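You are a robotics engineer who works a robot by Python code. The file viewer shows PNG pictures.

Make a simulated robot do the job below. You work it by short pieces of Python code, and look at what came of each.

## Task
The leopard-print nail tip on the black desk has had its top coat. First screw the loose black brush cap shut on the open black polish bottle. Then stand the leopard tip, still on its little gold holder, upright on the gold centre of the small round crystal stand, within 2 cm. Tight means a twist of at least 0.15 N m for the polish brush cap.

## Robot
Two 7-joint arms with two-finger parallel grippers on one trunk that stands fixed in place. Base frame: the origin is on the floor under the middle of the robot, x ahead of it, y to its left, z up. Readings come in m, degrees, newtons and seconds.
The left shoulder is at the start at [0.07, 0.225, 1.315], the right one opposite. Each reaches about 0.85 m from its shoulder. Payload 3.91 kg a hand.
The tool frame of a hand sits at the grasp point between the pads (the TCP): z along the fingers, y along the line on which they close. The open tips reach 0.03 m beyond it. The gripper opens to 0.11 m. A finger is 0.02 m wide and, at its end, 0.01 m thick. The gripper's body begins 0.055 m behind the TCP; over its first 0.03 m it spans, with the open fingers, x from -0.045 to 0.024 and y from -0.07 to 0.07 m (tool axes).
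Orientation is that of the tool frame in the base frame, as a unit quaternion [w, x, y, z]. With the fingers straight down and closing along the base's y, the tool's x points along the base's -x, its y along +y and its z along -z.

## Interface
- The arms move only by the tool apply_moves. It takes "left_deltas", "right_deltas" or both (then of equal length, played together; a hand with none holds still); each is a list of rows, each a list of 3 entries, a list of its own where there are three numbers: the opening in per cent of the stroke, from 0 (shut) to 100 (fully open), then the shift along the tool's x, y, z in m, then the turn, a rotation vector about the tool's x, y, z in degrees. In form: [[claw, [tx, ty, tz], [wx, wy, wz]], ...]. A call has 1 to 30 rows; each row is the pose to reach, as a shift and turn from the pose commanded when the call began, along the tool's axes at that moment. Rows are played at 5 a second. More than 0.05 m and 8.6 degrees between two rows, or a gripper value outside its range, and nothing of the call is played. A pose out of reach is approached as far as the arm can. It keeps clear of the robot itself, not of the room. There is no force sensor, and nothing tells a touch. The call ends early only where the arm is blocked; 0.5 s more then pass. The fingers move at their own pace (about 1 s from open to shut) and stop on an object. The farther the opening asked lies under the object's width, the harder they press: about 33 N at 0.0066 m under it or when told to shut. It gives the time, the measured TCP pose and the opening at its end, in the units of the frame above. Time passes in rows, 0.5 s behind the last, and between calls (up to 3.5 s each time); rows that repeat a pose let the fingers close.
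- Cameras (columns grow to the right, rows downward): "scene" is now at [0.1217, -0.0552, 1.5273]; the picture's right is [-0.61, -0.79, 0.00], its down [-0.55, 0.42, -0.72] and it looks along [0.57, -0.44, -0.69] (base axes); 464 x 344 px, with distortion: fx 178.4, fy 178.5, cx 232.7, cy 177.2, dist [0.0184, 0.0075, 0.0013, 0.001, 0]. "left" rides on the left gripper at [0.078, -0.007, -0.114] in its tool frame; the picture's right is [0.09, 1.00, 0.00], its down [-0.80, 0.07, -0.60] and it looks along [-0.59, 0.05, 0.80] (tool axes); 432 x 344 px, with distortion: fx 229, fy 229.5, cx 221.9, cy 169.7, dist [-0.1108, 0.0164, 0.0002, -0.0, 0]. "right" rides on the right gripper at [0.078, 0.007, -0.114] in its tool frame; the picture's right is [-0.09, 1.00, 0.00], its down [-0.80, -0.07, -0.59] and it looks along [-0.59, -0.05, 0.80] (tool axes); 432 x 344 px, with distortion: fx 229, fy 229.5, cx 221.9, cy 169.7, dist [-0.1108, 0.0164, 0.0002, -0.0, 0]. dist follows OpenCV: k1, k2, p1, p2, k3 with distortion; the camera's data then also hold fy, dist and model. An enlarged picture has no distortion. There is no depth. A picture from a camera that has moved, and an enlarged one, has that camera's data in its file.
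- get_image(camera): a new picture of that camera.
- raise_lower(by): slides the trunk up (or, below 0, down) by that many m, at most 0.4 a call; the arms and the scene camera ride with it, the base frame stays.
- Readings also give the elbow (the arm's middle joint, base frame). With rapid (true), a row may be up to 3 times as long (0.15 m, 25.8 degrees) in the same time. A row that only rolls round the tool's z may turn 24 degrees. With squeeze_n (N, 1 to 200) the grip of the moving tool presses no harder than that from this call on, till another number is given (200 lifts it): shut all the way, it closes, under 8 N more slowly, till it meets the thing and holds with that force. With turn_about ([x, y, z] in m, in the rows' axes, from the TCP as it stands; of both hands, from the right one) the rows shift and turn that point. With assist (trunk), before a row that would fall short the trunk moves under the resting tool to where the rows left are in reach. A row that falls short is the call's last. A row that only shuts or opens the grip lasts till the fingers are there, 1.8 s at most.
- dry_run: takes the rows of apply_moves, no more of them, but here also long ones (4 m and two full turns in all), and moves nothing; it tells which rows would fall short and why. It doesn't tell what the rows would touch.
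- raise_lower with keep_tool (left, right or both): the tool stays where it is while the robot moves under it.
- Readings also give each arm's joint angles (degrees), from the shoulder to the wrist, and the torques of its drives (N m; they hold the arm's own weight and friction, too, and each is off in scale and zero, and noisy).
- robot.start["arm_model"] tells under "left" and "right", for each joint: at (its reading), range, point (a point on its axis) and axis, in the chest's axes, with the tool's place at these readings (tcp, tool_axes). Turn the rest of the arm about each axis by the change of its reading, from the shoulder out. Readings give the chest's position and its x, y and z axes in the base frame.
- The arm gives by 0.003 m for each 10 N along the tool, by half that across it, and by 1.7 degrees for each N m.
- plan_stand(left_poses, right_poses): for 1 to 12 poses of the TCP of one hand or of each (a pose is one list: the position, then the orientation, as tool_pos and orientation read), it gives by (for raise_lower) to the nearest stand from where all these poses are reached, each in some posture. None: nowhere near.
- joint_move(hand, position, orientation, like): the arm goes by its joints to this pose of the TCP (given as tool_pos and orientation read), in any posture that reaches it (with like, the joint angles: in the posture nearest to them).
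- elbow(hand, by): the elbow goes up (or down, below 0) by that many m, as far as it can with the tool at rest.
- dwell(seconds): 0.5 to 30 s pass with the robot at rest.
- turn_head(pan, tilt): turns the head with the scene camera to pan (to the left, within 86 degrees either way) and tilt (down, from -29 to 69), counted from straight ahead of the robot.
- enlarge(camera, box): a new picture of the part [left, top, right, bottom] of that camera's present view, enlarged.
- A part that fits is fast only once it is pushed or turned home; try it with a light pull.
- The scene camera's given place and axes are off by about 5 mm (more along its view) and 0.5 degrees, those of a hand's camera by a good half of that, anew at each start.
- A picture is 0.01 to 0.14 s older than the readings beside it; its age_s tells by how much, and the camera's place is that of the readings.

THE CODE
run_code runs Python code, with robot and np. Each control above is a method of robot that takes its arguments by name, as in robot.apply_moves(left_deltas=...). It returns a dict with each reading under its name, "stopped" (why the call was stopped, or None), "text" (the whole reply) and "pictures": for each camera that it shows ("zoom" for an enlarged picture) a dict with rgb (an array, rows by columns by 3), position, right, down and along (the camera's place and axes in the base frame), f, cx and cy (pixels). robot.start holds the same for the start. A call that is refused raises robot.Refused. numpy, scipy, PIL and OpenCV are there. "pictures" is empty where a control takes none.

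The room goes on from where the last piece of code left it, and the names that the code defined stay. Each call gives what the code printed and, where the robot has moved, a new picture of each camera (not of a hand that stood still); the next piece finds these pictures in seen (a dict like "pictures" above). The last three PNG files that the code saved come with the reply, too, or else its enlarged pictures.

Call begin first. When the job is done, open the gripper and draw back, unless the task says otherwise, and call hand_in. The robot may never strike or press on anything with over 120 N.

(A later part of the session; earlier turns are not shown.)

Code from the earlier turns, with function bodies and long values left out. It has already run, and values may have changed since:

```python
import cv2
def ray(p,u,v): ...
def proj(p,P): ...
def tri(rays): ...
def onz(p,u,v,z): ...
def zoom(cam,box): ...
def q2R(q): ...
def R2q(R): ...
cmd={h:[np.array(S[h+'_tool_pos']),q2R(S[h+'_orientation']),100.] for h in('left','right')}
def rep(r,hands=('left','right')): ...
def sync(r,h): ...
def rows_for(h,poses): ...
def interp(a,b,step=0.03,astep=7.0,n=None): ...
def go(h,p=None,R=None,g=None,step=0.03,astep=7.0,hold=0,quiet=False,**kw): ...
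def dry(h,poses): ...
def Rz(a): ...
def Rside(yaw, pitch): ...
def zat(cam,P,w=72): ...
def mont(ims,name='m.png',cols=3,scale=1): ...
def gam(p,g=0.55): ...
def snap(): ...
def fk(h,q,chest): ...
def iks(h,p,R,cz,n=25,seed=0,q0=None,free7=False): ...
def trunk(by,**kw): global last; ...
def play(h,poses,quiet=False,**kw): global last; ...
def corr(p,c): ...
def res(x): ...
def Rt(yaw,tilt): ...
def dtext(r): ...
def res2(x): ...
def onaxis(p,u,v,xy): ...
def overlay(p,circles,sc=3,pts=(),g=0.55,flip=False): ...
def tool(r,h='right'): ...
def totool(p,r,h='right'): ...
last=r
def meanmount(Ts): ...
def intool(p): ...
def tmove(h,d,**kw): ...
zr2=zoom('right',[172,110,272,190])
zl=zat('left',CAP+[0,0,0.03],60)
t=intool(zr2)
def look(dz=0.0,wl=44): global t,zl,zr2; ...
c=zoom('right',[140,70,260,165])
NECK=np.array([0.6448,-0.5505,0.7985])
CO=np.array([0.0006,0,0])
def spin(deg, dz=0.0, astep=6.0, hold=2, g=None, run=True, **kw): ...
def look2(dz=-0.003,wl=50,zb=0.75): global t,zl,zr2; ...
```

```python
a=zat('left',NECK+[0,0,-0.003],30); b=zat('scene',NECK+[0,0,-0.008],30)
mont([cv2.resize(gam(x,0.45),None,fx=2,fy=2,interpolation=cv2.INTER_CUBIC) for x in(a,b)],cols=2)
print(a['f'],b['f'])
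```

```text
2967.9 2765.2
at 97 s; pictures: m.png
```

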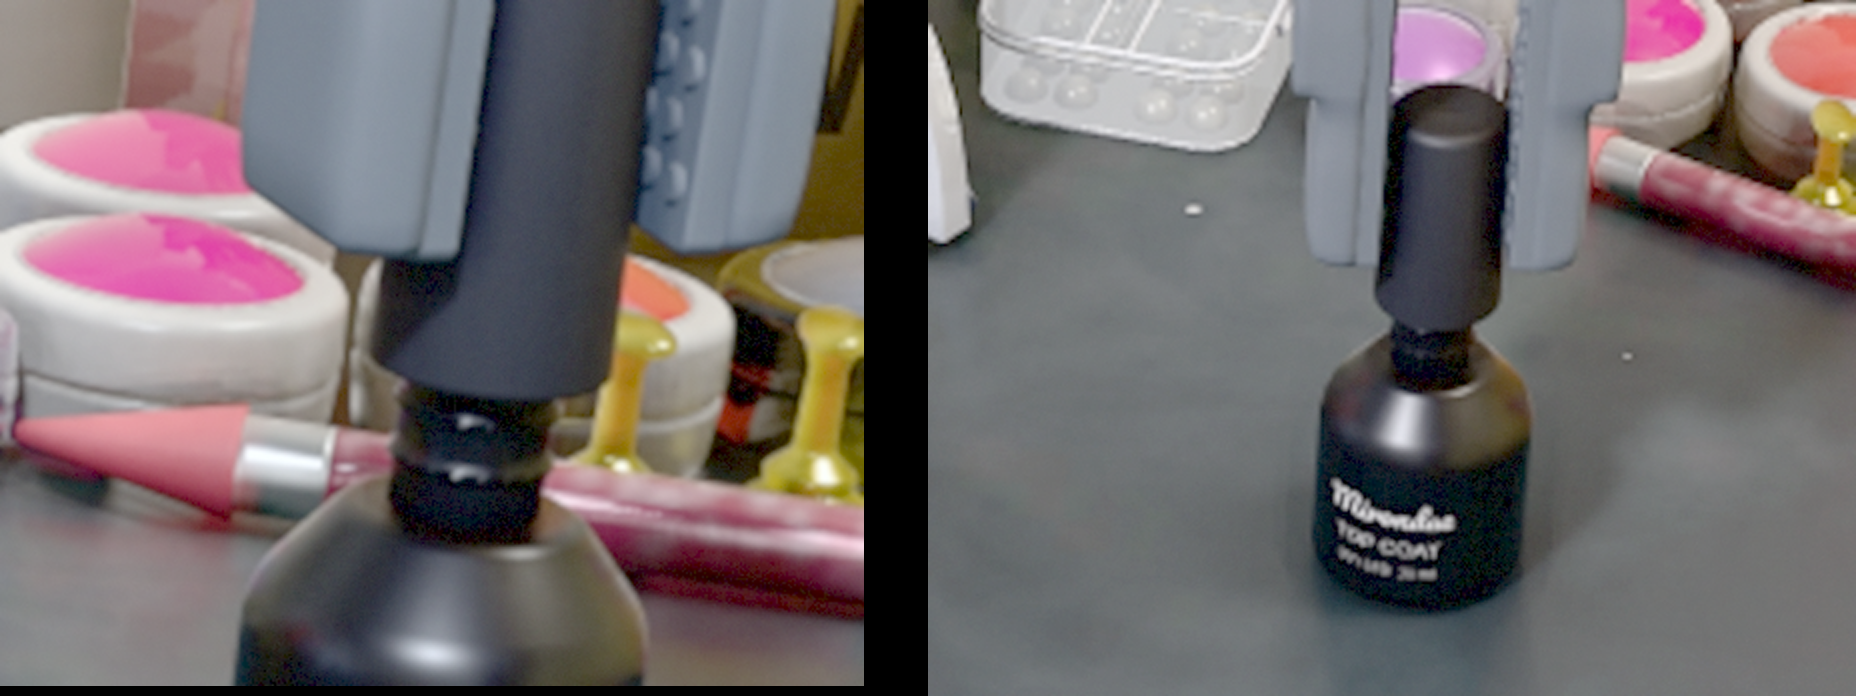

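```python
tmove('right',[0,0,-0.004],step=0.002,hold=1,quiet=True)
tmove('right',[0,-0.0006,0],hold=2)
tmove('right',[0,0,0.005],step=0.001,hold=2)
def look3(P=None,w=36):
    global a,b,c
    P=NECK+[0,0,-0.01] if P is None else P
    a=zat('left',P,w); b=zat('scene',P,w*0.85)
    mont([cv2.resize(gam(x,0.45),None,fx=2,fy=2,interpolation=cv2.INTER_CUBIC) for x in(a,b)],cols=2)
look3()
```

```text
t 98.7 stopped None
right [ 0.6427 -0.5487  0.8402] [ 0.002  0.94  -0.342 -0.001] gap 0.0179 err [-1.3925  1.3364 -1.8   ] [-0.18  0.19  0.01]
   j [78.9, 31.4, 8.0, 14.8, -24.1, -95.6, -148.2] tq [20.66, 2.07, -0.31, 8.4, 0.18, 0.1, 0.05] elb [0.3248, -0.3846, 1.0192]
t 100.4 stopped None
right [ 0.644  -0.5498  0.8393] [ 0.002  0.94  -0.342  0.001] gap 0.0179 err [-0.0925  0.2364  2.3   ] [-0.25 -0.03  0.01]
   j [79.8, 31.3, 6.8, 13.0, -21.7, -94.3, -150.3] tq [17.66, 2.11, -0.6, 6.85, 0.2, -0.03, 0.01] elb [0.3251, -0.3849, 1.0254]
at 100 s; pictures: scene, left, m.png
```

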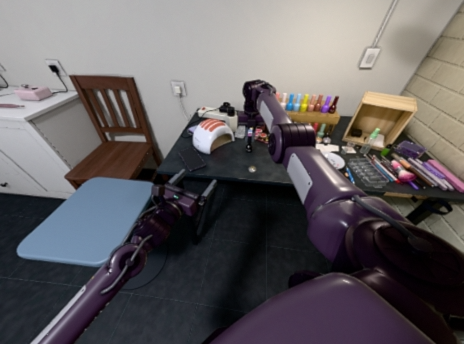

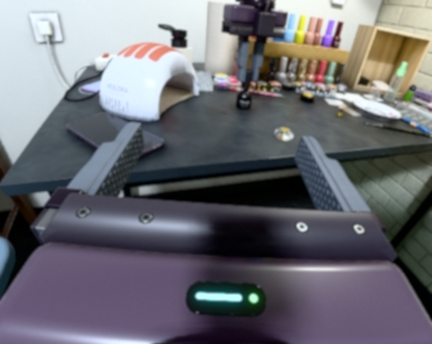

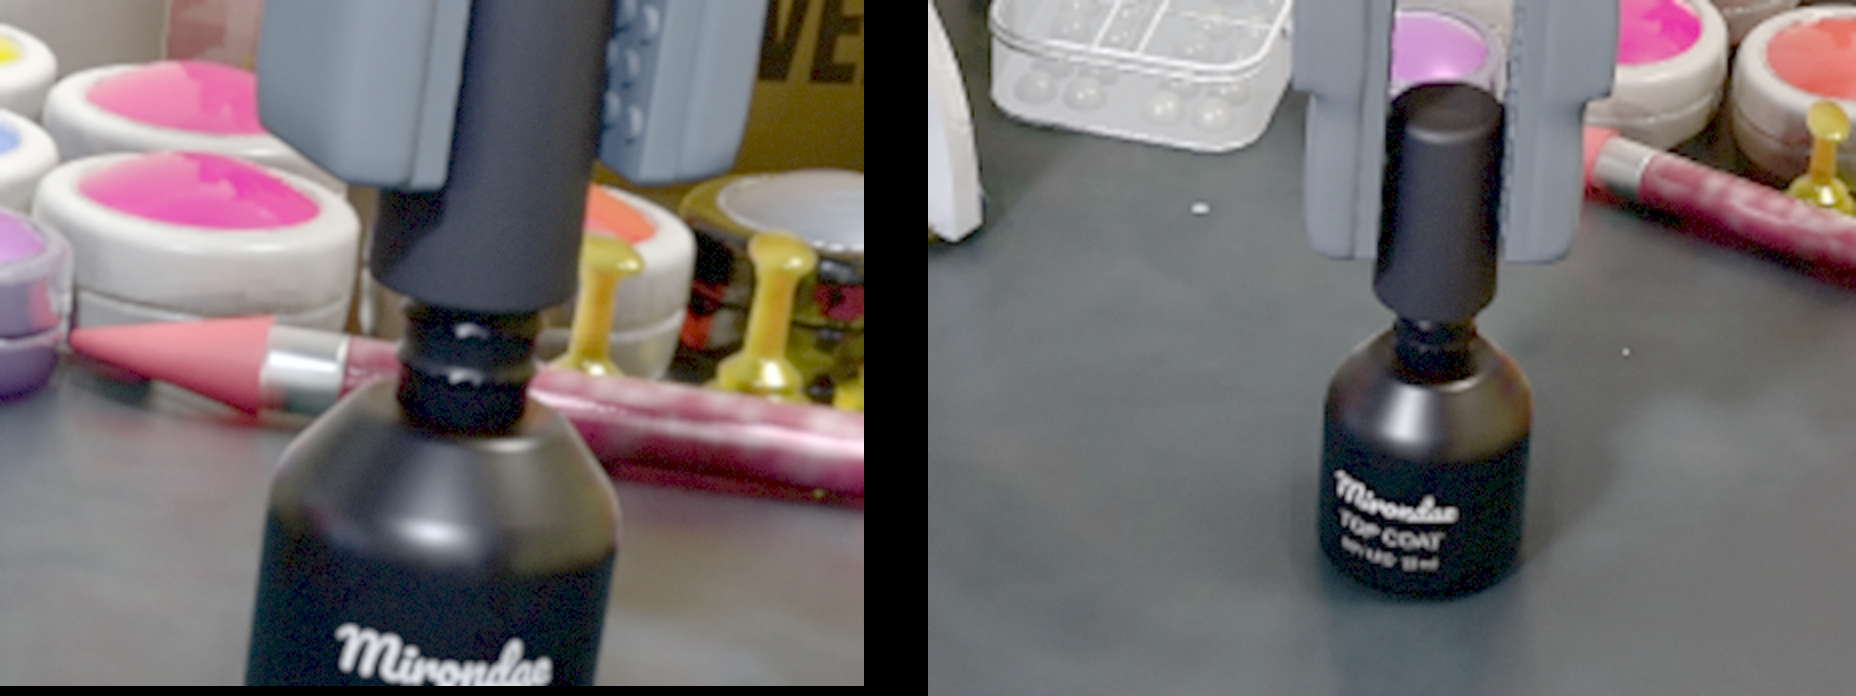

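```python
spin(60,dz=0.0005,astep=5,hold=2)
look3()
```

```text
t 103.5 stopped None
right [ 0.6443 -0.5485  0.8358] [ 0.001 -0.644  0.765  0.001] gap 0.0179 err [-0.3564  1.3312 -0.7   ] [ 0.16 -0.01  0.18]
   j [73.0, 28.1, 7.8, 23.1, 4.2, -97.9, -113.3] tq [20.88, 3.11, -0.89, 8.44, 0.02, -0.1, 0.07] elb [0.3277, -0.3687, 0.9988]
at 104 s; pictures: scene, right, left, m.png
```

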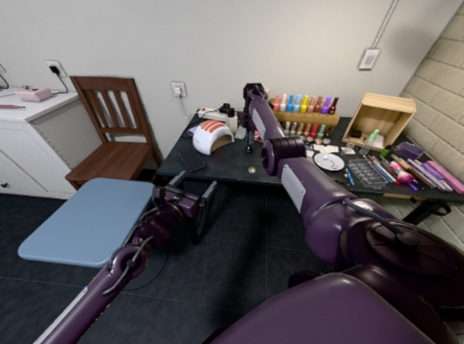

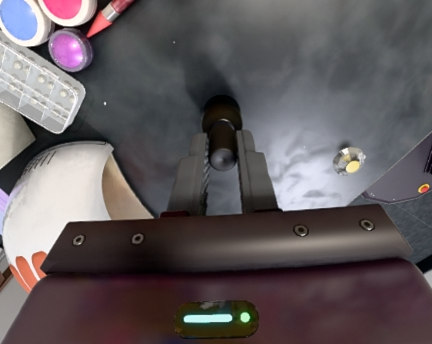

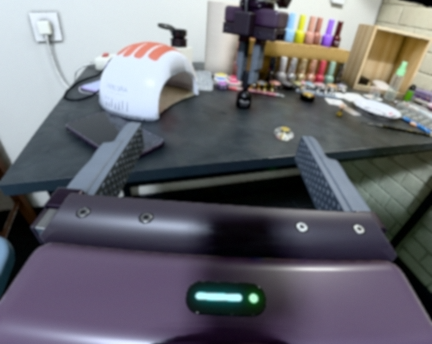

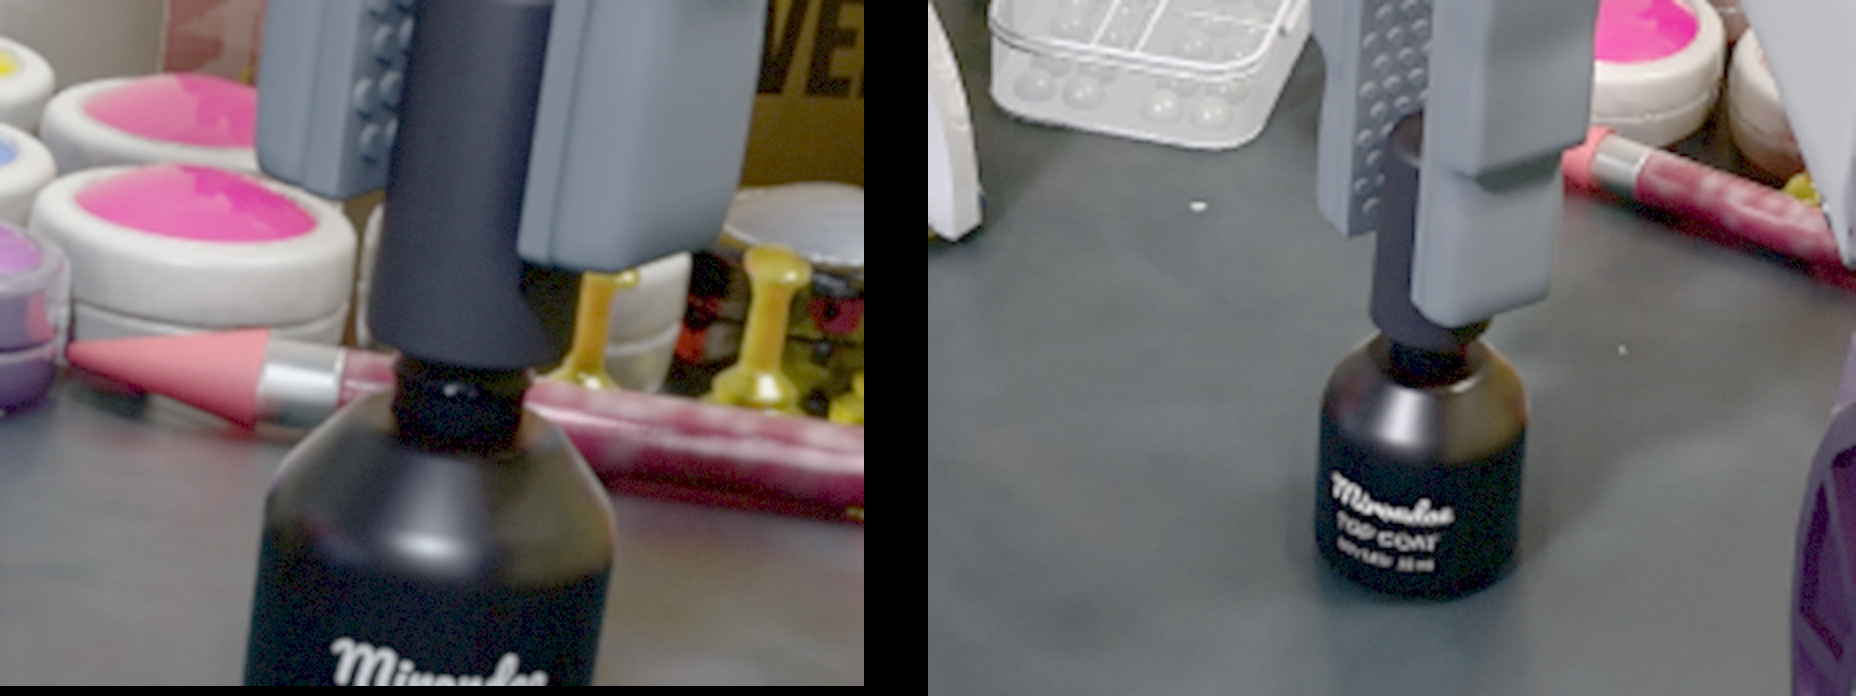

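```python
for k in range(5):
    r=tmove('right',[0,0,0.0015],hold=1,quiet=True)
    tq=r['right_joint torques']; print(round(cmd['right'][0][2],4),r['right_tool_pos'],tq)
    if tq[0]<18.6 and tq[3]<7.6: break
look3()
```

```text
0.835 [0.6446, -0.5501, 0.8334] [20.31, 2.65, -0.84, 8.7, 0.17, -0.05, 0.03]
0.8335 [0.6442, -0.5491, 0.8342] [19.85, 3.52, -0.72, 7.85, 0.11, 0.18, 0.05]
0.832 [0.6442, -0.549, 0.8341] [18.95, 2.99, -0.86, 7.12, 0.02, 0.44, 0.07]
0.8305 [0.6442, -0.5491, 0.8341] [17.15, 3.48, -0.64, 7.02, 0.06, 0.48, 0.03]
at 106 s; pictures: scene, left, m.png
```

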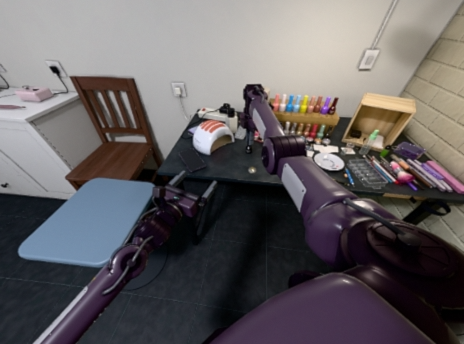

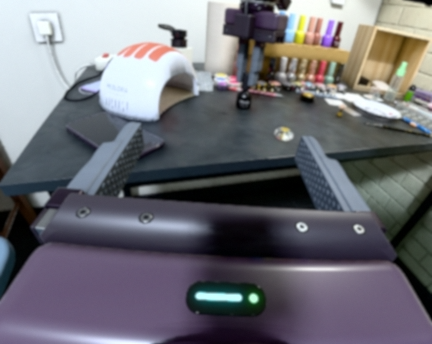

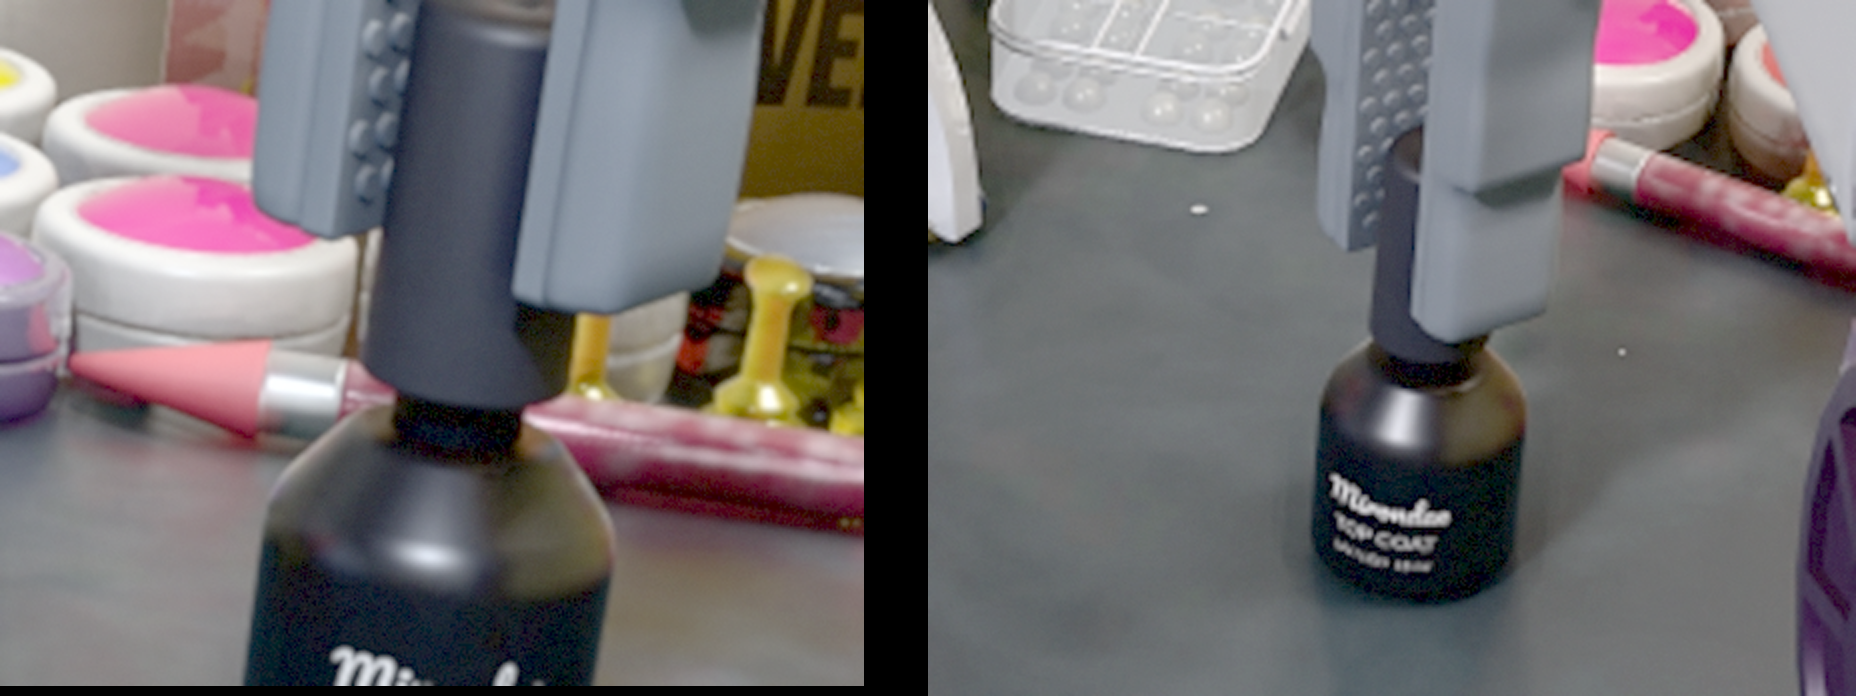

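```python
print(spin(70,dz=0.0005,astep=5,run=False))
spin(70,dz=0.0005,astep=5,hold=2)
look3()
print([l for l in last['text'].split('\n') if 'allow' in l])
```

```text
['every row is in reach']
t 109.5 stopped None
right [ 0.6443 -0.5495  0.8316] [ 0.002 -0.088  0.996 -0.002] gap 0.0179 err [-0.843   0.8179  1.6   ] [-0.21 -0.25  0.1 ]
   j [76.2, 27.4, 5.2, 17.6, 14.3, -95.1, -52.1] tq [17.77, 2.3, -0.71, 7.09, 0.22, 0.01, 0.04] elb [0.3304, -0.3645, 1.0111]
["right joints allow a turn about the tool's z of: [230.0, -150.0]"]
at 109 s; pictures: scene, right, m.png
```

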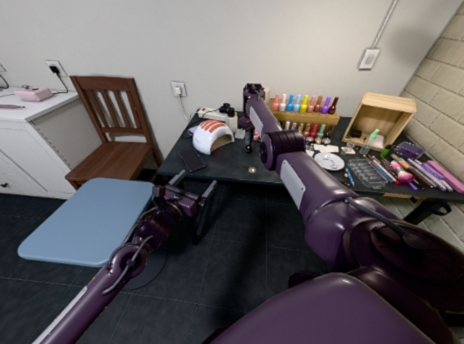

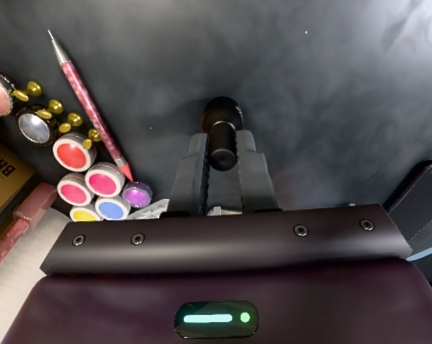

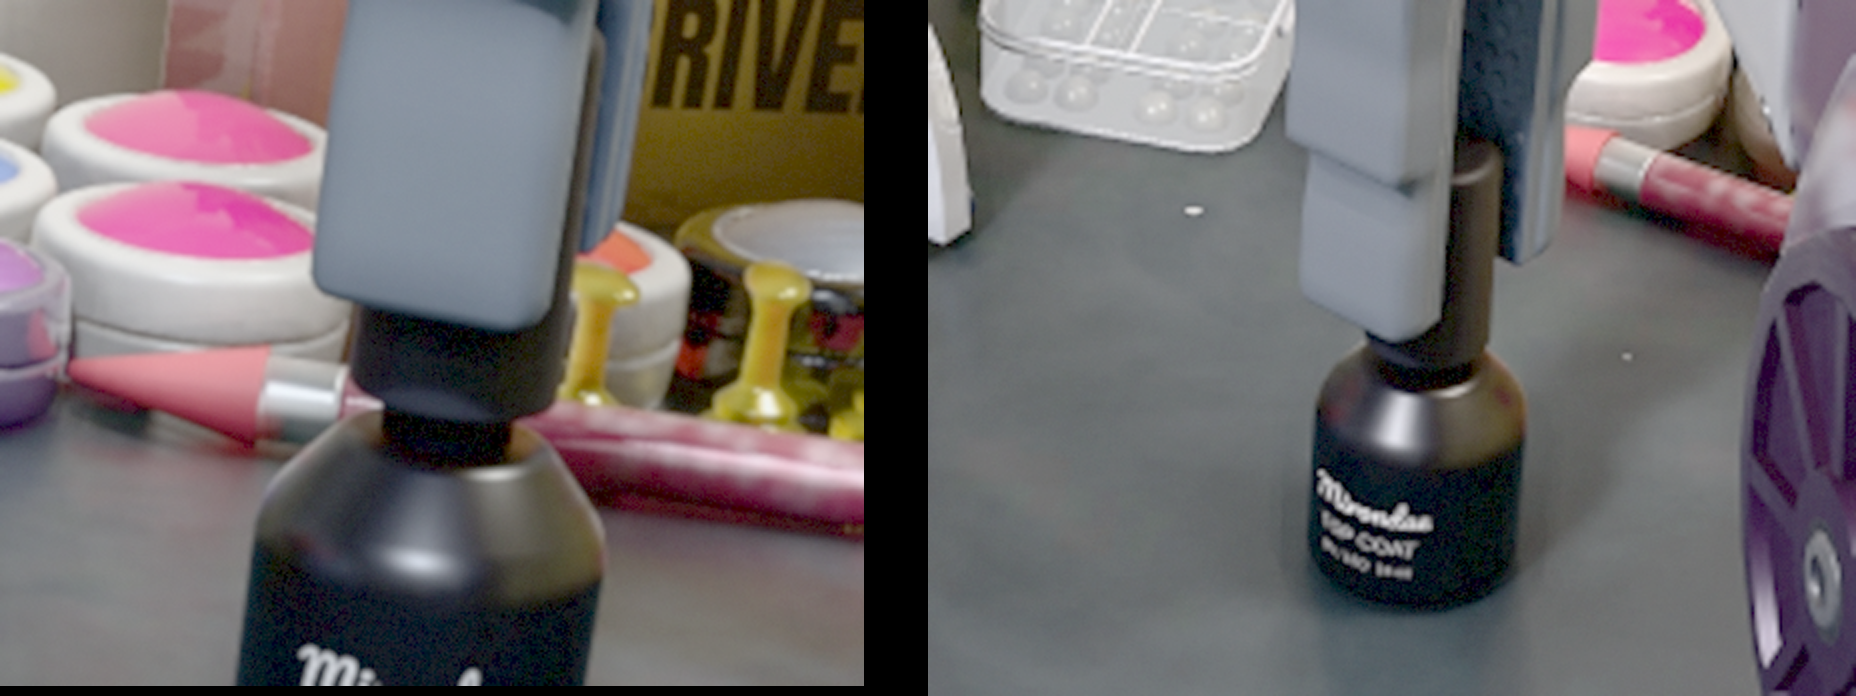

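```python
tmove('right',[0,0,-0.003],hold=1,quiet=True)
go('right',g=30,hold=2,quiet=True)
spin(-130,astep=8,hold=3)
look2()
```

```text
t 115.2 stopped None
right [ 0.6442 -0.5499  0.8336] [ 0.001  0.94  -0.34   0.   ] gap 0.0329 err [0.1075 0.1364 0.6   ] [-0.11  0.04  0.23]
   j [79.6, 31.3, 6.6, 12.2, -20.9, -93.2, -151.2] tq [19.84, 1.37, -0.39, 8.62, 0.08, 0.02, 0.12] elb [0.3256, -0.3814, 1.0253]
at 115 s; pictures: scene, right, left, m.png
```

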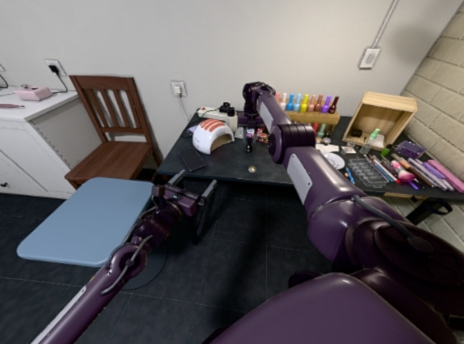

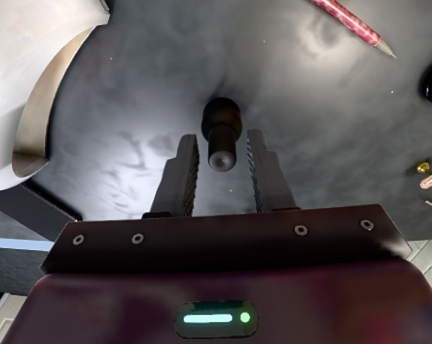

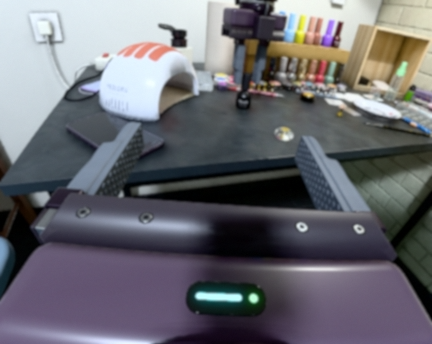

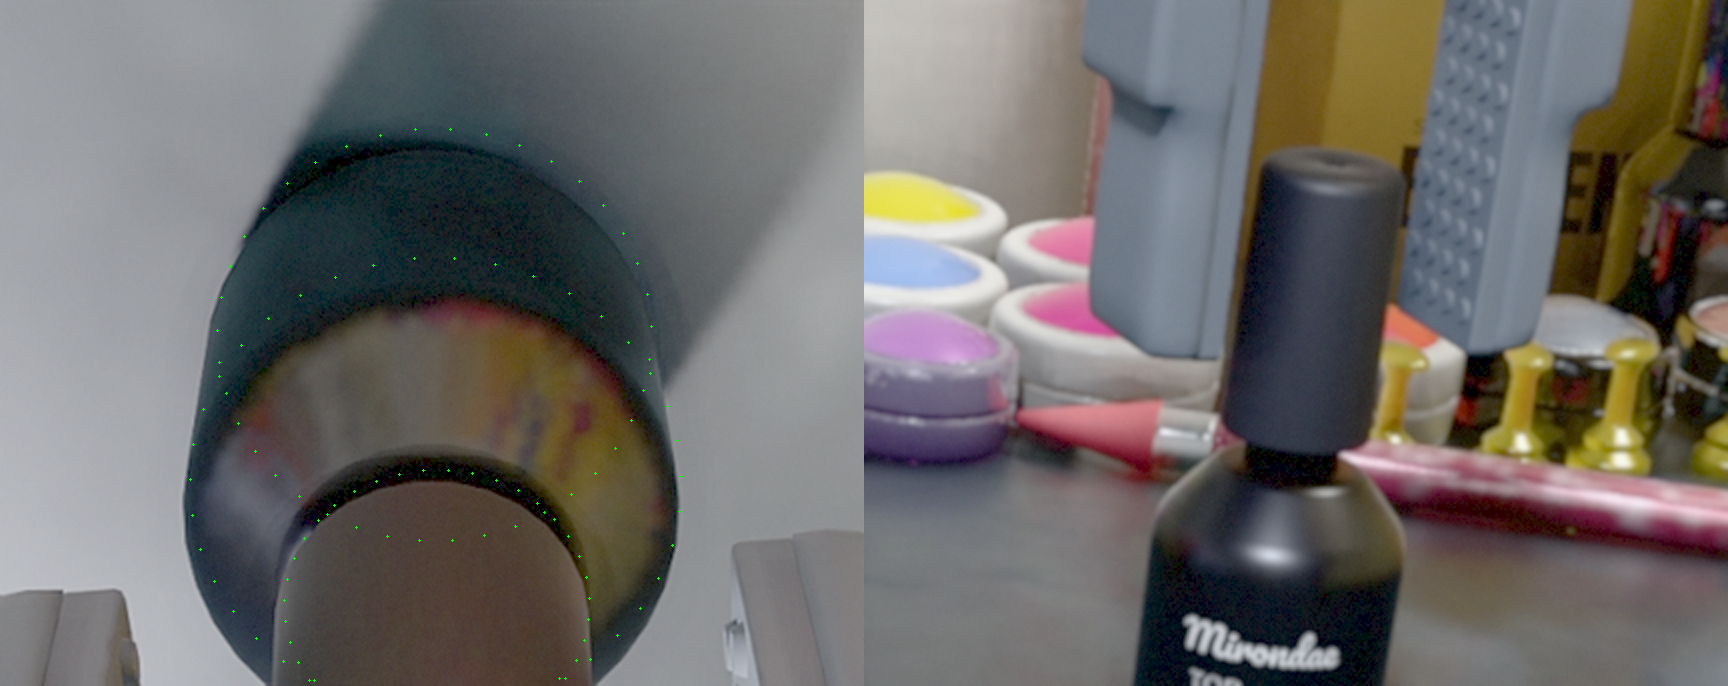

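```python
tmove('right',[-0.0006,-0.0003,0.001],hold=1,quiet=True); CO=np.zeros(3)
go('right',g=0,hold=3,squeeze_n=7,quiet=True)
go('right',g=0,hold=1,squeeze_n=25,quiet=True)
tmove('right',[0,0,0.003],step=0.001,hold=1)
spin(65,dz=0.0007,astep=5,hold=1)
a1=zat('scene',NECK+[0,0,-0.015],32)
spin(65,dz=0.0007,astep=5,hold=2)
look3(NECK+[0,0,-0.015],38)
mont([cv2.resize(gam(x,0.45),None,fx=1.5,fy=1.5,interpolation=cv2.INTER_CUBIC) for x in(a1,a,b)],cols=3)
```

```text
t 120.4 stopped None
right [ 0.6442 -0.5492  0.8309] [ 0.001  0.939 -0.343 -0.001] gap 0.0181 err [0.3743 0.221  1.9   ] [-0.07  0.15 -0.13]
   j [79.6, 31.3, 6.6, 11.9, -21.0, -93.1, -151.0] tq [17.03, 1.51, -0.72, 6.21, 0.21, 0.04, 0.02] elb [0.3234, -0.3831, 1.0267]
t 123.4 stopped None
right [ 0.6431 -0.5503  0.8318] [ 0.002 -0.611  0.792 -0.002] gap 0.0181 err [-0.7257 -0.879   3.5   ] [-0.04 -0.32  0.3 ]
   j [71.9, 28.5, 9.0, 24.6, 0.1, -98.1, -105.1] tq [16.22, 2.5, -0.65, 6.57, 0.21, -0.32, 0.12] elb [0.3246, -0.3704, 0.99]
t 126.4 stopped None
right [ 0.6427 -0.5507  0.83  ] [ 0.003 -0.087  0.996 -0.001] gap 0.0181 err [-1.1257 -1.279   2.4   ] [-0.08 -0.35 -0.02]
   j [76.2, 27.0, 4.7, 17.4, 20.4, -94.9, -57.6] tq [17.51, 1.18, -0.95, 6.31, 0.01, -0.11, 0.13] elb [0.3341, -0.3647, 1.0104]
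at 126 s; pictures: scene, right, left
```

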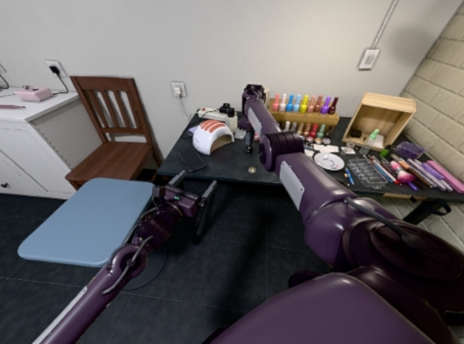

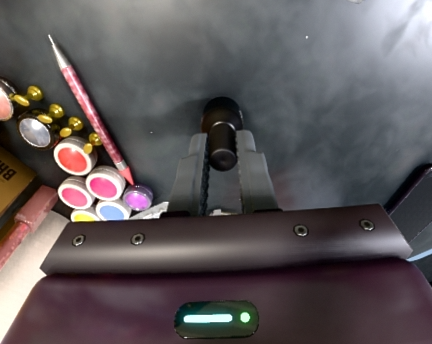

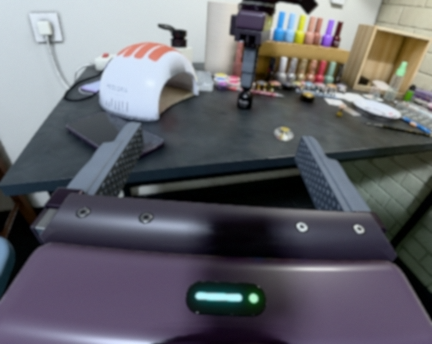

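View /workdir/runs/start0/m.png

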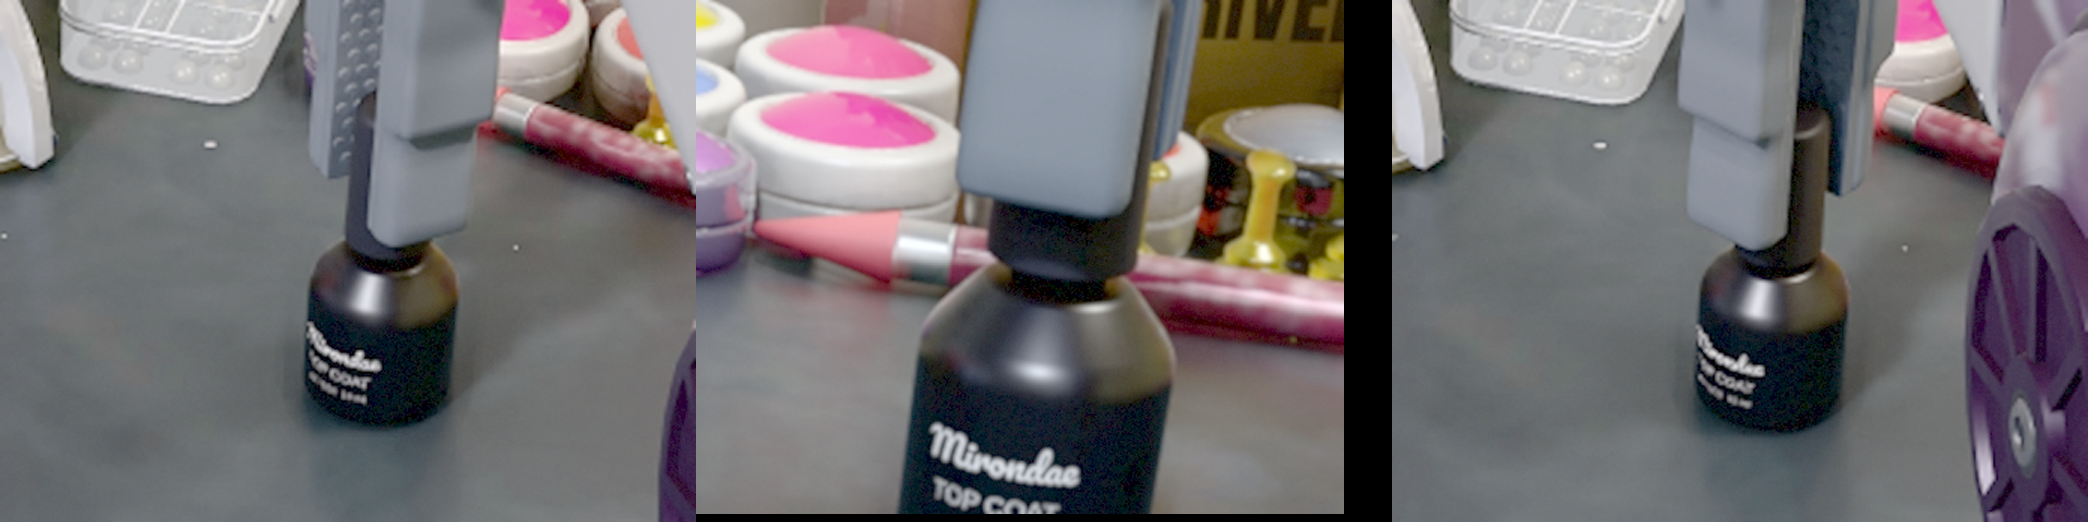

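```python
import itertools
_cnt=itertools.count()
_mont=mont
def mont(ims,name=None,cols=3,scale=1): _mont(ims,name or 'm%03d.png'%next(_cnt),cols,scale)
tmove('right',[0,0,-0.011],step=0.002,hold=3)
look3(NECK+[0,0,-0.02],48)
```

```text
t 129.0 stopped None
right [ 0.644  -0.5488  0.8373] [ 0.001 -0.088  0.996  0.001] gap 0.0181 err [ 0.1743  0.621  -1.3   ] [ 0.12 -0.1   0.1 ]
   j [77.0, 27.0, 4.1, 17.4, 20.2, -95.8, -57.4] tq [20.57, 2.62, -1.02, 9.01, 0.19, 0.07, 0.02] elb [0.334, -0.3615, 1.0144]
at 129 s; pictures: scene, right, m000.png
```

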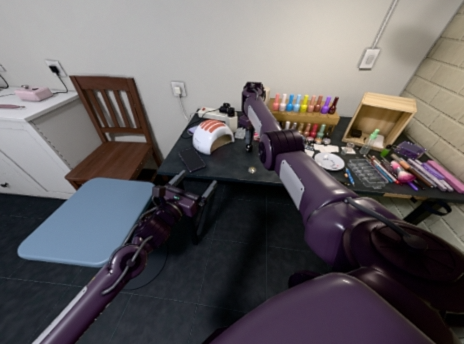

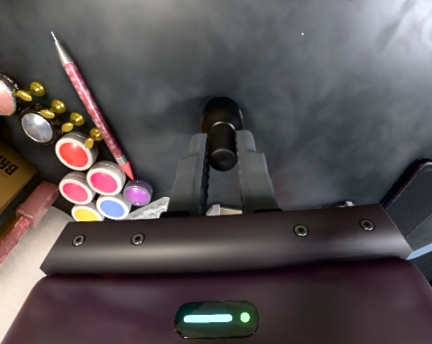

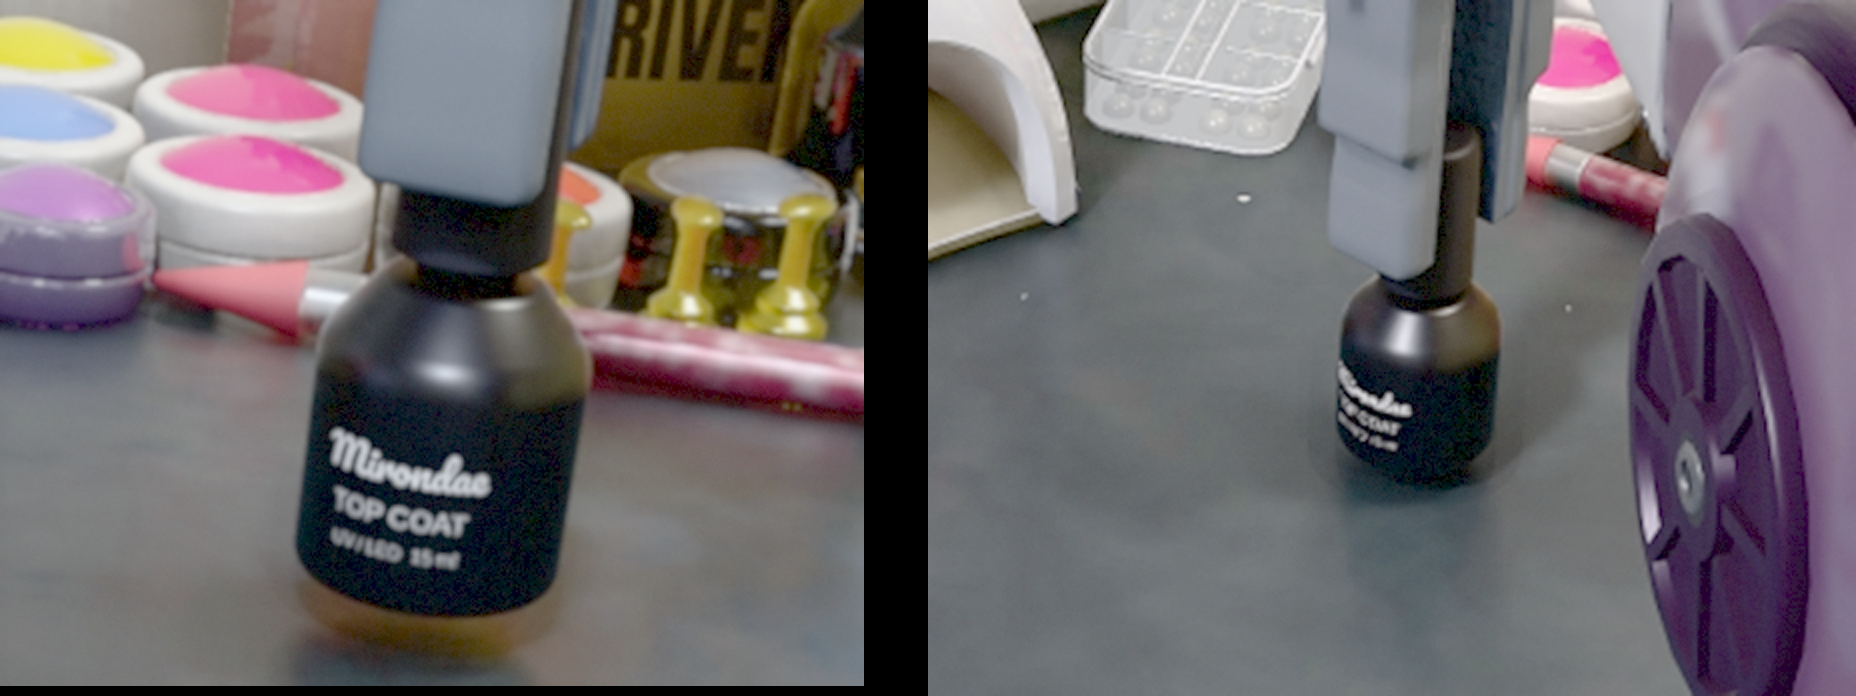

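```python
MID=np.array([0.6165,-0.5585])
go('right',[*cmd['right'][0][:2],0.845],step=0.004,quiet=True)
go('right',[*MID,0.845],Rt(30,0),step=0.005,astep=4,hold=1)
trunk(0.08,keep_tool='both')
NECK=np.array([*MID,0.7985])
go('right',[*MID,0.834],step=0.003,hold=1)
for k in range(5):
    r=tmove('right',[0,0,0.0015],hold=1,quiet=True)
    tq=r['right_joint torques']; print(round(cmd['right'][0][2],4),r['right_tool_pos'],tq)
    if tq[3]<7.5: break
look3(NECK+[0,0,-0.02],48)
```

```text
t 131.7 stopped None
right [ 0.6162 -0.5573  0.8441] [ 0.    -0.259  0.966  0.003] gap 0.0181 err [-0.3  1.2 -0.9] [0.33 0.09 0.02]
   j [65.1, 28.7, 7.8, 36.8, 17.3, -105.7, -76.0] tq [19.24, 4.07, -0.76, 8.77, 0.11, 0.04, 0.1] elb [0.3162, -0.3716, 0.9626]
t 133.4 stopped None
left [ 0.5193 -0.2022  0.849 ] [ 0.365  0.607 -0.364  0.605] gap 0.1099 err [-0.7 -2.2 -1. ] [ 0.01  0.18 -0.05]
   j [36.7, 14.0, -72.5, 83.2, 4.8, 3.6, -140.7] tq [11.95, -1.62, 7.1, 8.51, 1.23, 0.72, 0.04] elb [0.2506, 0.2788, 0.8988]
right [ 0.6185 -0.5581  0.8438] [ 0.001 -0.258  0.966  0.001] gap 0.0181 err [ 2.   0.4 -1.2] [ 0.14 -0.08 -0.09]
   j [61.1, 26.6, 12.0, 31.4, 19.3, -95.8, -78.2] tq [20.03, 5.23, -1.13, 8.9, 0.13, -0.07, 0.1] elb [0.3145, -0.3621, 1.021]
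chest [0.0042, -0.0025, 1.1323]
t 134.6 stopped None
right [ 0.6172 -0.5578  0.8334] [ 0.001 -0.258  0.966  0.001] gap 0.0181 err [ 0.7  0.7 -0.6] [ 0.14 -0.08 -0.09]
   j [61.0, 26.5, 12.7, 30.0, 18.8, -94.2, -77.9] tq [19.39, 5.5, -1.1, 8.91, 0.12, -0.03, 0.04] elb [0.3109, -0.3655, 1.0198]
0.8325 [0.6172, -0.5592, 0.8315] [19.33, 4.52, -0.79, 8.78, 0.06, 0.09, 0.08]
0.831 [0.6177, -0.559, 0.8309] [19.59, 5.49, -0.98, 8.58, 0.06, 0.13, 0.09]
0.8295 [0.6177, -0.559, 0.8309] [18.29, 4.43, -0.64, 7.31, 0.0, 0.09, 0.12]
at 136 s; pictures: scene, right, left, m001.png
```

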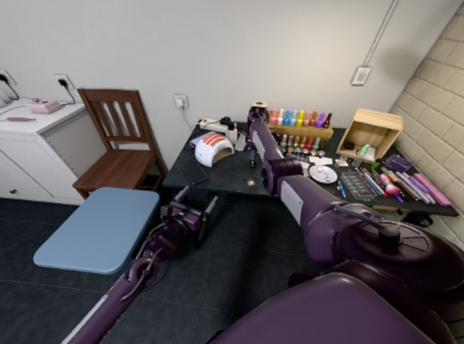

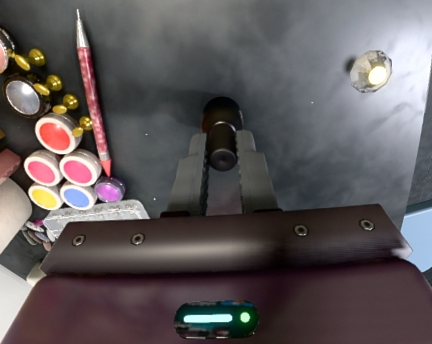

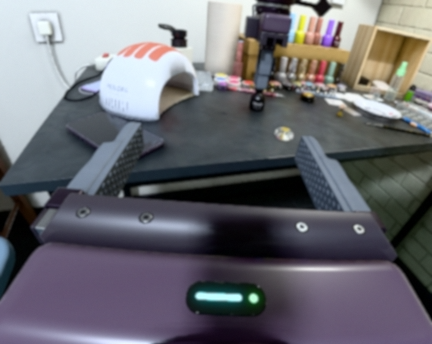

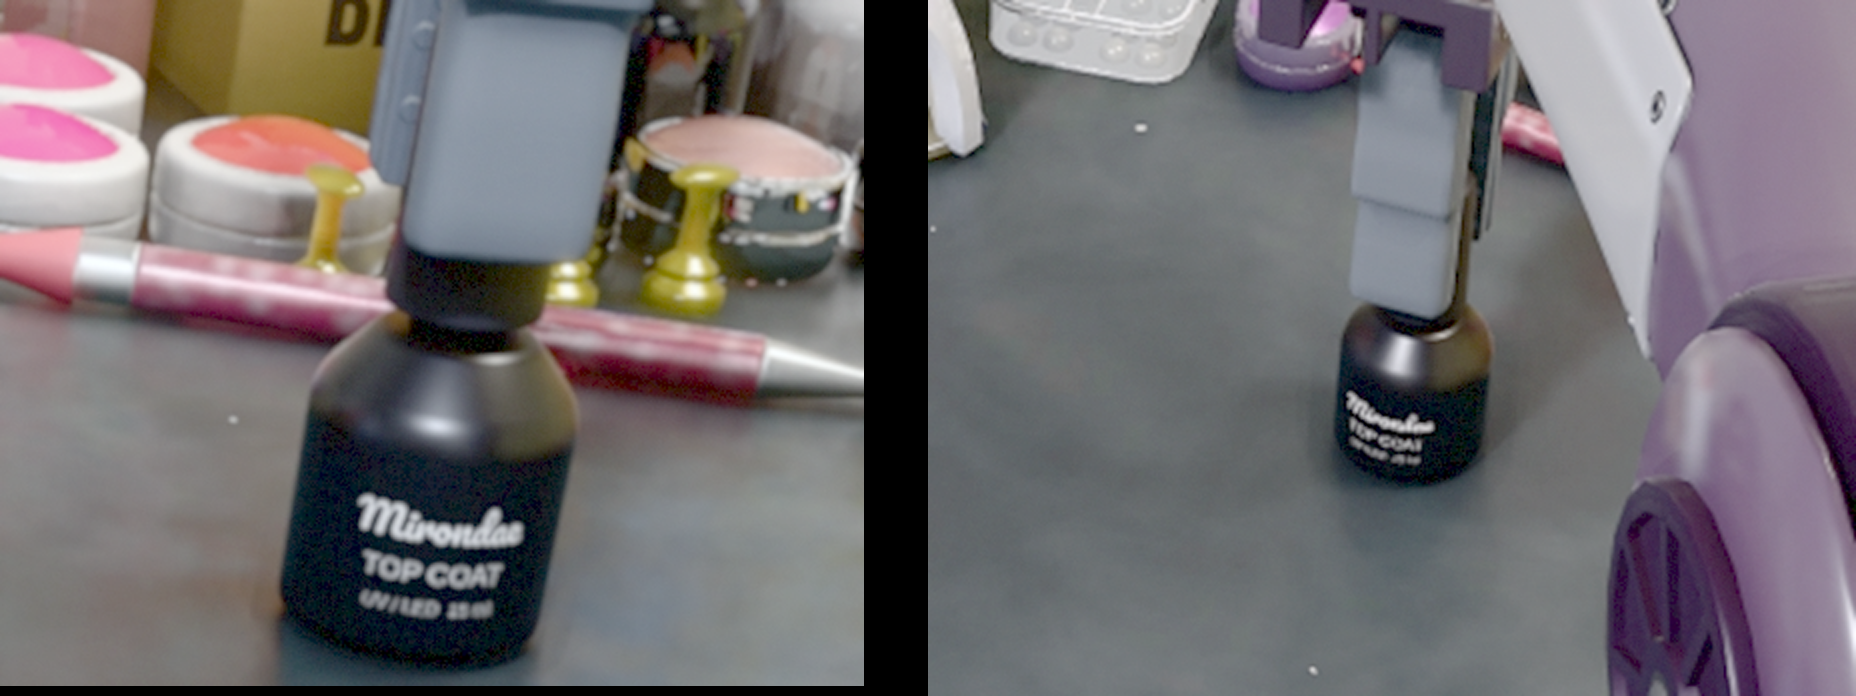

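```python
tmove('right',[0,0,-0.0015],hold=1,quiet=True)
go('right',g=30,hold=2,quiet=True)
spin(-110,astep=8,hold=2)
go('right',g=0,hold=3,squeeze_n=7,quiet=True)
go('right',g=0,hold=1,squeeze_n=25,quiet=True)
tmove('right',[0,0,0.0035],step=0.001,hold=1)
ims=[]
for k in range(3):
    spin(40,dz=0.0004,astep=5,hold=1)
    ims.append(zat('left',NECK+[0,0,-0.02],44))
mont([cv2.resize(gam(x,0.45),None,fx=1.5,fy=1.5,interpolation=cv2.INTER_CUBIC) for x in ims],cols=3)
```

```text
t 142.2 stopped None
right [ 0.6177 -0.5591  0.8294] [-0.001  0.94  -0.342  0.   ] gap 0.0332 err [ 1.2 -0.6 -1.6] [ 0.11 -0.04  0.01]
   j [65.5, 32.9, 13.7, 20.1, -34.6, -89.4, -140.7] tq [18.71, 4.31, 0.16, 8.65, 0.03, -0.02, 0.1] elb [0.3055, -0.3933, 1.0468]
t 146.8 stopped None
right [ 0.6173 -0.5591  0.8292] [-0.002  0.94  -0.342 -0.001] gap 0.0179 err [ 0.8 -0.6  1.7] [0.25 0.03 0.01]
   j [66.1, 32.9, 13.2, 19.0, -33.8, -89.0, -141.4] tq [16.7, 5.61, -0.26, 7.0, 0.21, 0.24, 0.05] elb [0.3072, -0.3916, 1.0482]
t 148.8 stopped None
right [ 0.6167 -0.5588  0.8287] [-0.002  0.768 -0.64   0.003] gap 0.0179 err [ 0.2 -0.3  1.6] [-0.05 -0.41  0.39]
   j [59.3, 29.3, 17.7, 30.3, -17.7, -93.5, -116.5] tq [16.74, 5.42, -0.66, 7.47, 0.12, 0.22, 0.09] elb [0.3029, -0.3777, 1.0192]
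t 150.7 stopped None
right [ 0.6166 -0.5587  0.8282] [ 0.003 -0.503  0.864 -0.002] gap 0.0179 err [ 0.1 -0.2  1.5] [-0.03 -0.41  0.41]
   j [58.2, 27.4, 16.1, 32.8, 0.7, -94.3, -92.6] tq [15.92, 4.52, -0.96, 6.57, 0.2, 0.1, 0.12] elb [0.3026, -0.3679, 1.0099]
t 152.6 stopped None
right [ 0.6155 -0.5578  0.8277] [ 0.001 -0.175  0.984 -0.002] gap 0.0179 err [-1.   0.7  1.4] [-0.21 -0.15  0.17]
   j [60.4, 26.2, 12.9, 29.9, 19.1, -93.3, -68.2] tq [16.54, 3.98, -1.01, 7.39, 0.11, 0.08, 0.07] elb [0.3109, -0.3631, 1.0191]
at 153 s; pictures: scene, right, m002.png
```

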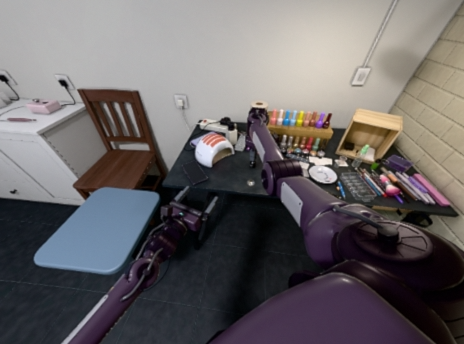

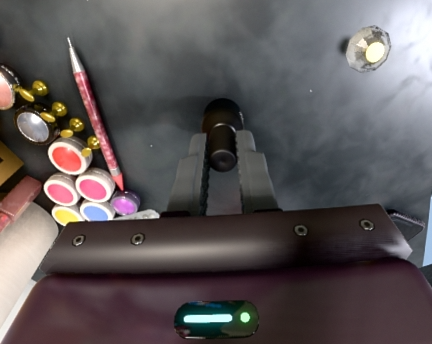

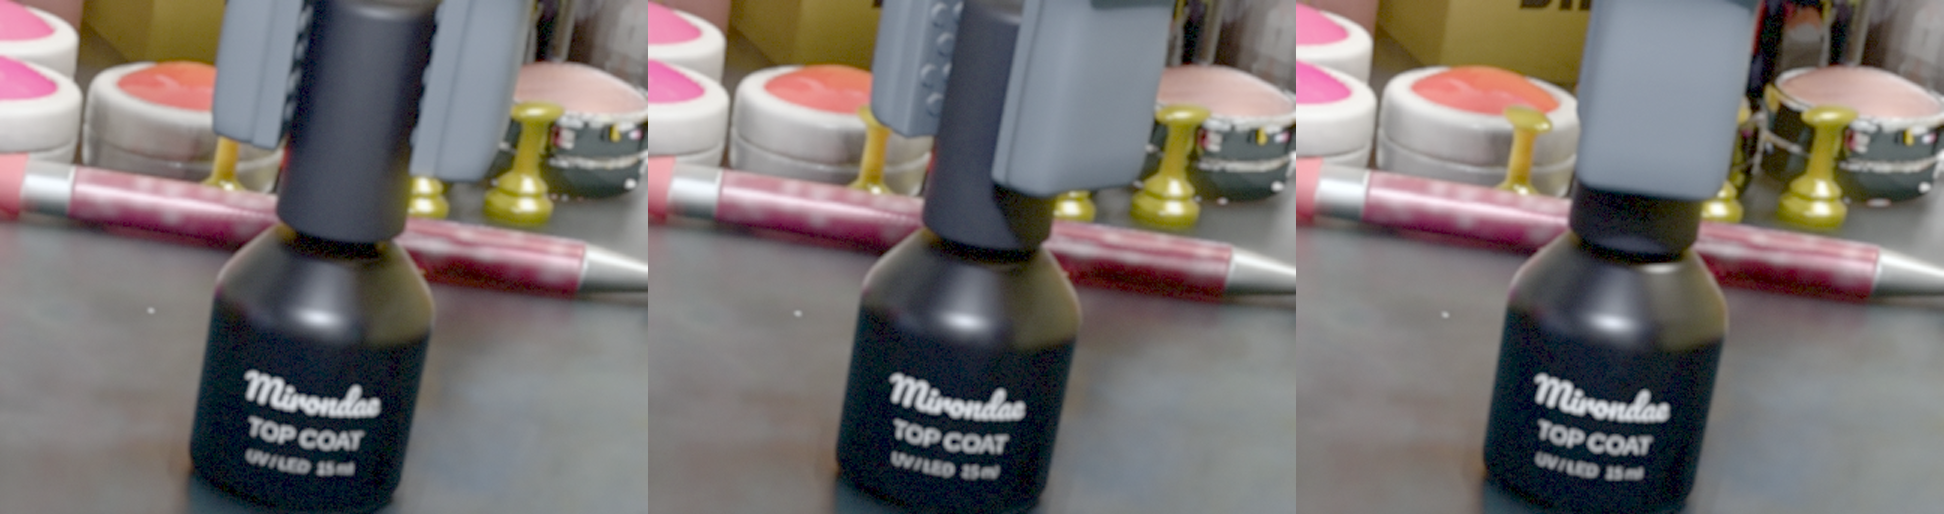

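```python
tmove('right',[0,0,-0.002],hold=1,quiet=True)
go('right',g=30,hold=2,quiet=True)
spin(-120,astep=8,hold=2,quiet=True)
go('right',g=0,hold=3,squeeze_n=7,quiet=True)
go('right',g=0,hold=1,squeeze_n=25,quiet=True)
tmove('right',[0,0,0.0028],step=0.001,hold=1)
ims=[]
for k in range(3):
    spin(25,dz=0.0002,astep=5,hold=1)
    ims.append(zat('left',NECK+[0,0,-0.02],44))
mont([cv2.resize(gam(x,0.45),None,fx=1.5,fy=1.5,interpolation=cv2.INTER_CUBIC) for x in ims],cols=3)
```

```text
t 162.1 stopped None
right [ 0.617  -0.5585  0.8263] [ 0.001  0.939 -0.343 -0.002] gap 0.0177 err [0.5 0.  0.8] [-0.03  0.25 -0.13]
   j [64.8, 32.3, 13.5, 20.4, -30.9, -89.1, -143.7] tq [17.27, 4.52, -0.33, 6.91, 0.23, 0.45, 0.02] elb [0.3042, -0.3892, 1.0461]
t 163.5 stopped None
right [ 0.6171 -0.5583  0.8261] [ 0.002  0.844 -0.536  0.001] gap 0.0177 err [0.6 0.2 0.8] [-0.25  0.03  0.16]
   j [60.8, 30.4, 16.5, 27.0, -23.8, -92.0, -125.5] tq [15.77, 4.06, -0.43, 7.04, 0.15, -0.27, 0.12] elb [0.302, -0.3819, 1.0268]
t 164.8 stopped None
right [ 0.617  -0.5589  0.8258] [-0.001  0.708 -0.706 -0.001] gap 0.0177 err [ 0.5 -0.4  0.7] [ 0.16 -0.    0.16]
   j [59.6, 29.0, 16.8, 29.6, -13.1, -93.3, -110.2] tq [17.01, 4.66, -0.66, 7.09, 0.18, -0.02, 0.14] elb [0.3053, -0.3724, 1.0167]
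t 166.0 stopped None
right [ 0.6167 -0.558   0.827 ] [-0.003 -0.541  0.841  0.002] gap 0.0177 err [0.2 0.5 2.1] [0.01 0.41 0.5 ]
   j [59.0, 27.7, 15.6, 30.9, -1.7, -93.9, -95.3] tq [17.18, 4.67, -0.73, 7.0, 0.13, 0.41, 0.11] elb [0.3062, -0.3696, 1.0162]
at 166 s; pictures: scene, right, left, m003.png
```

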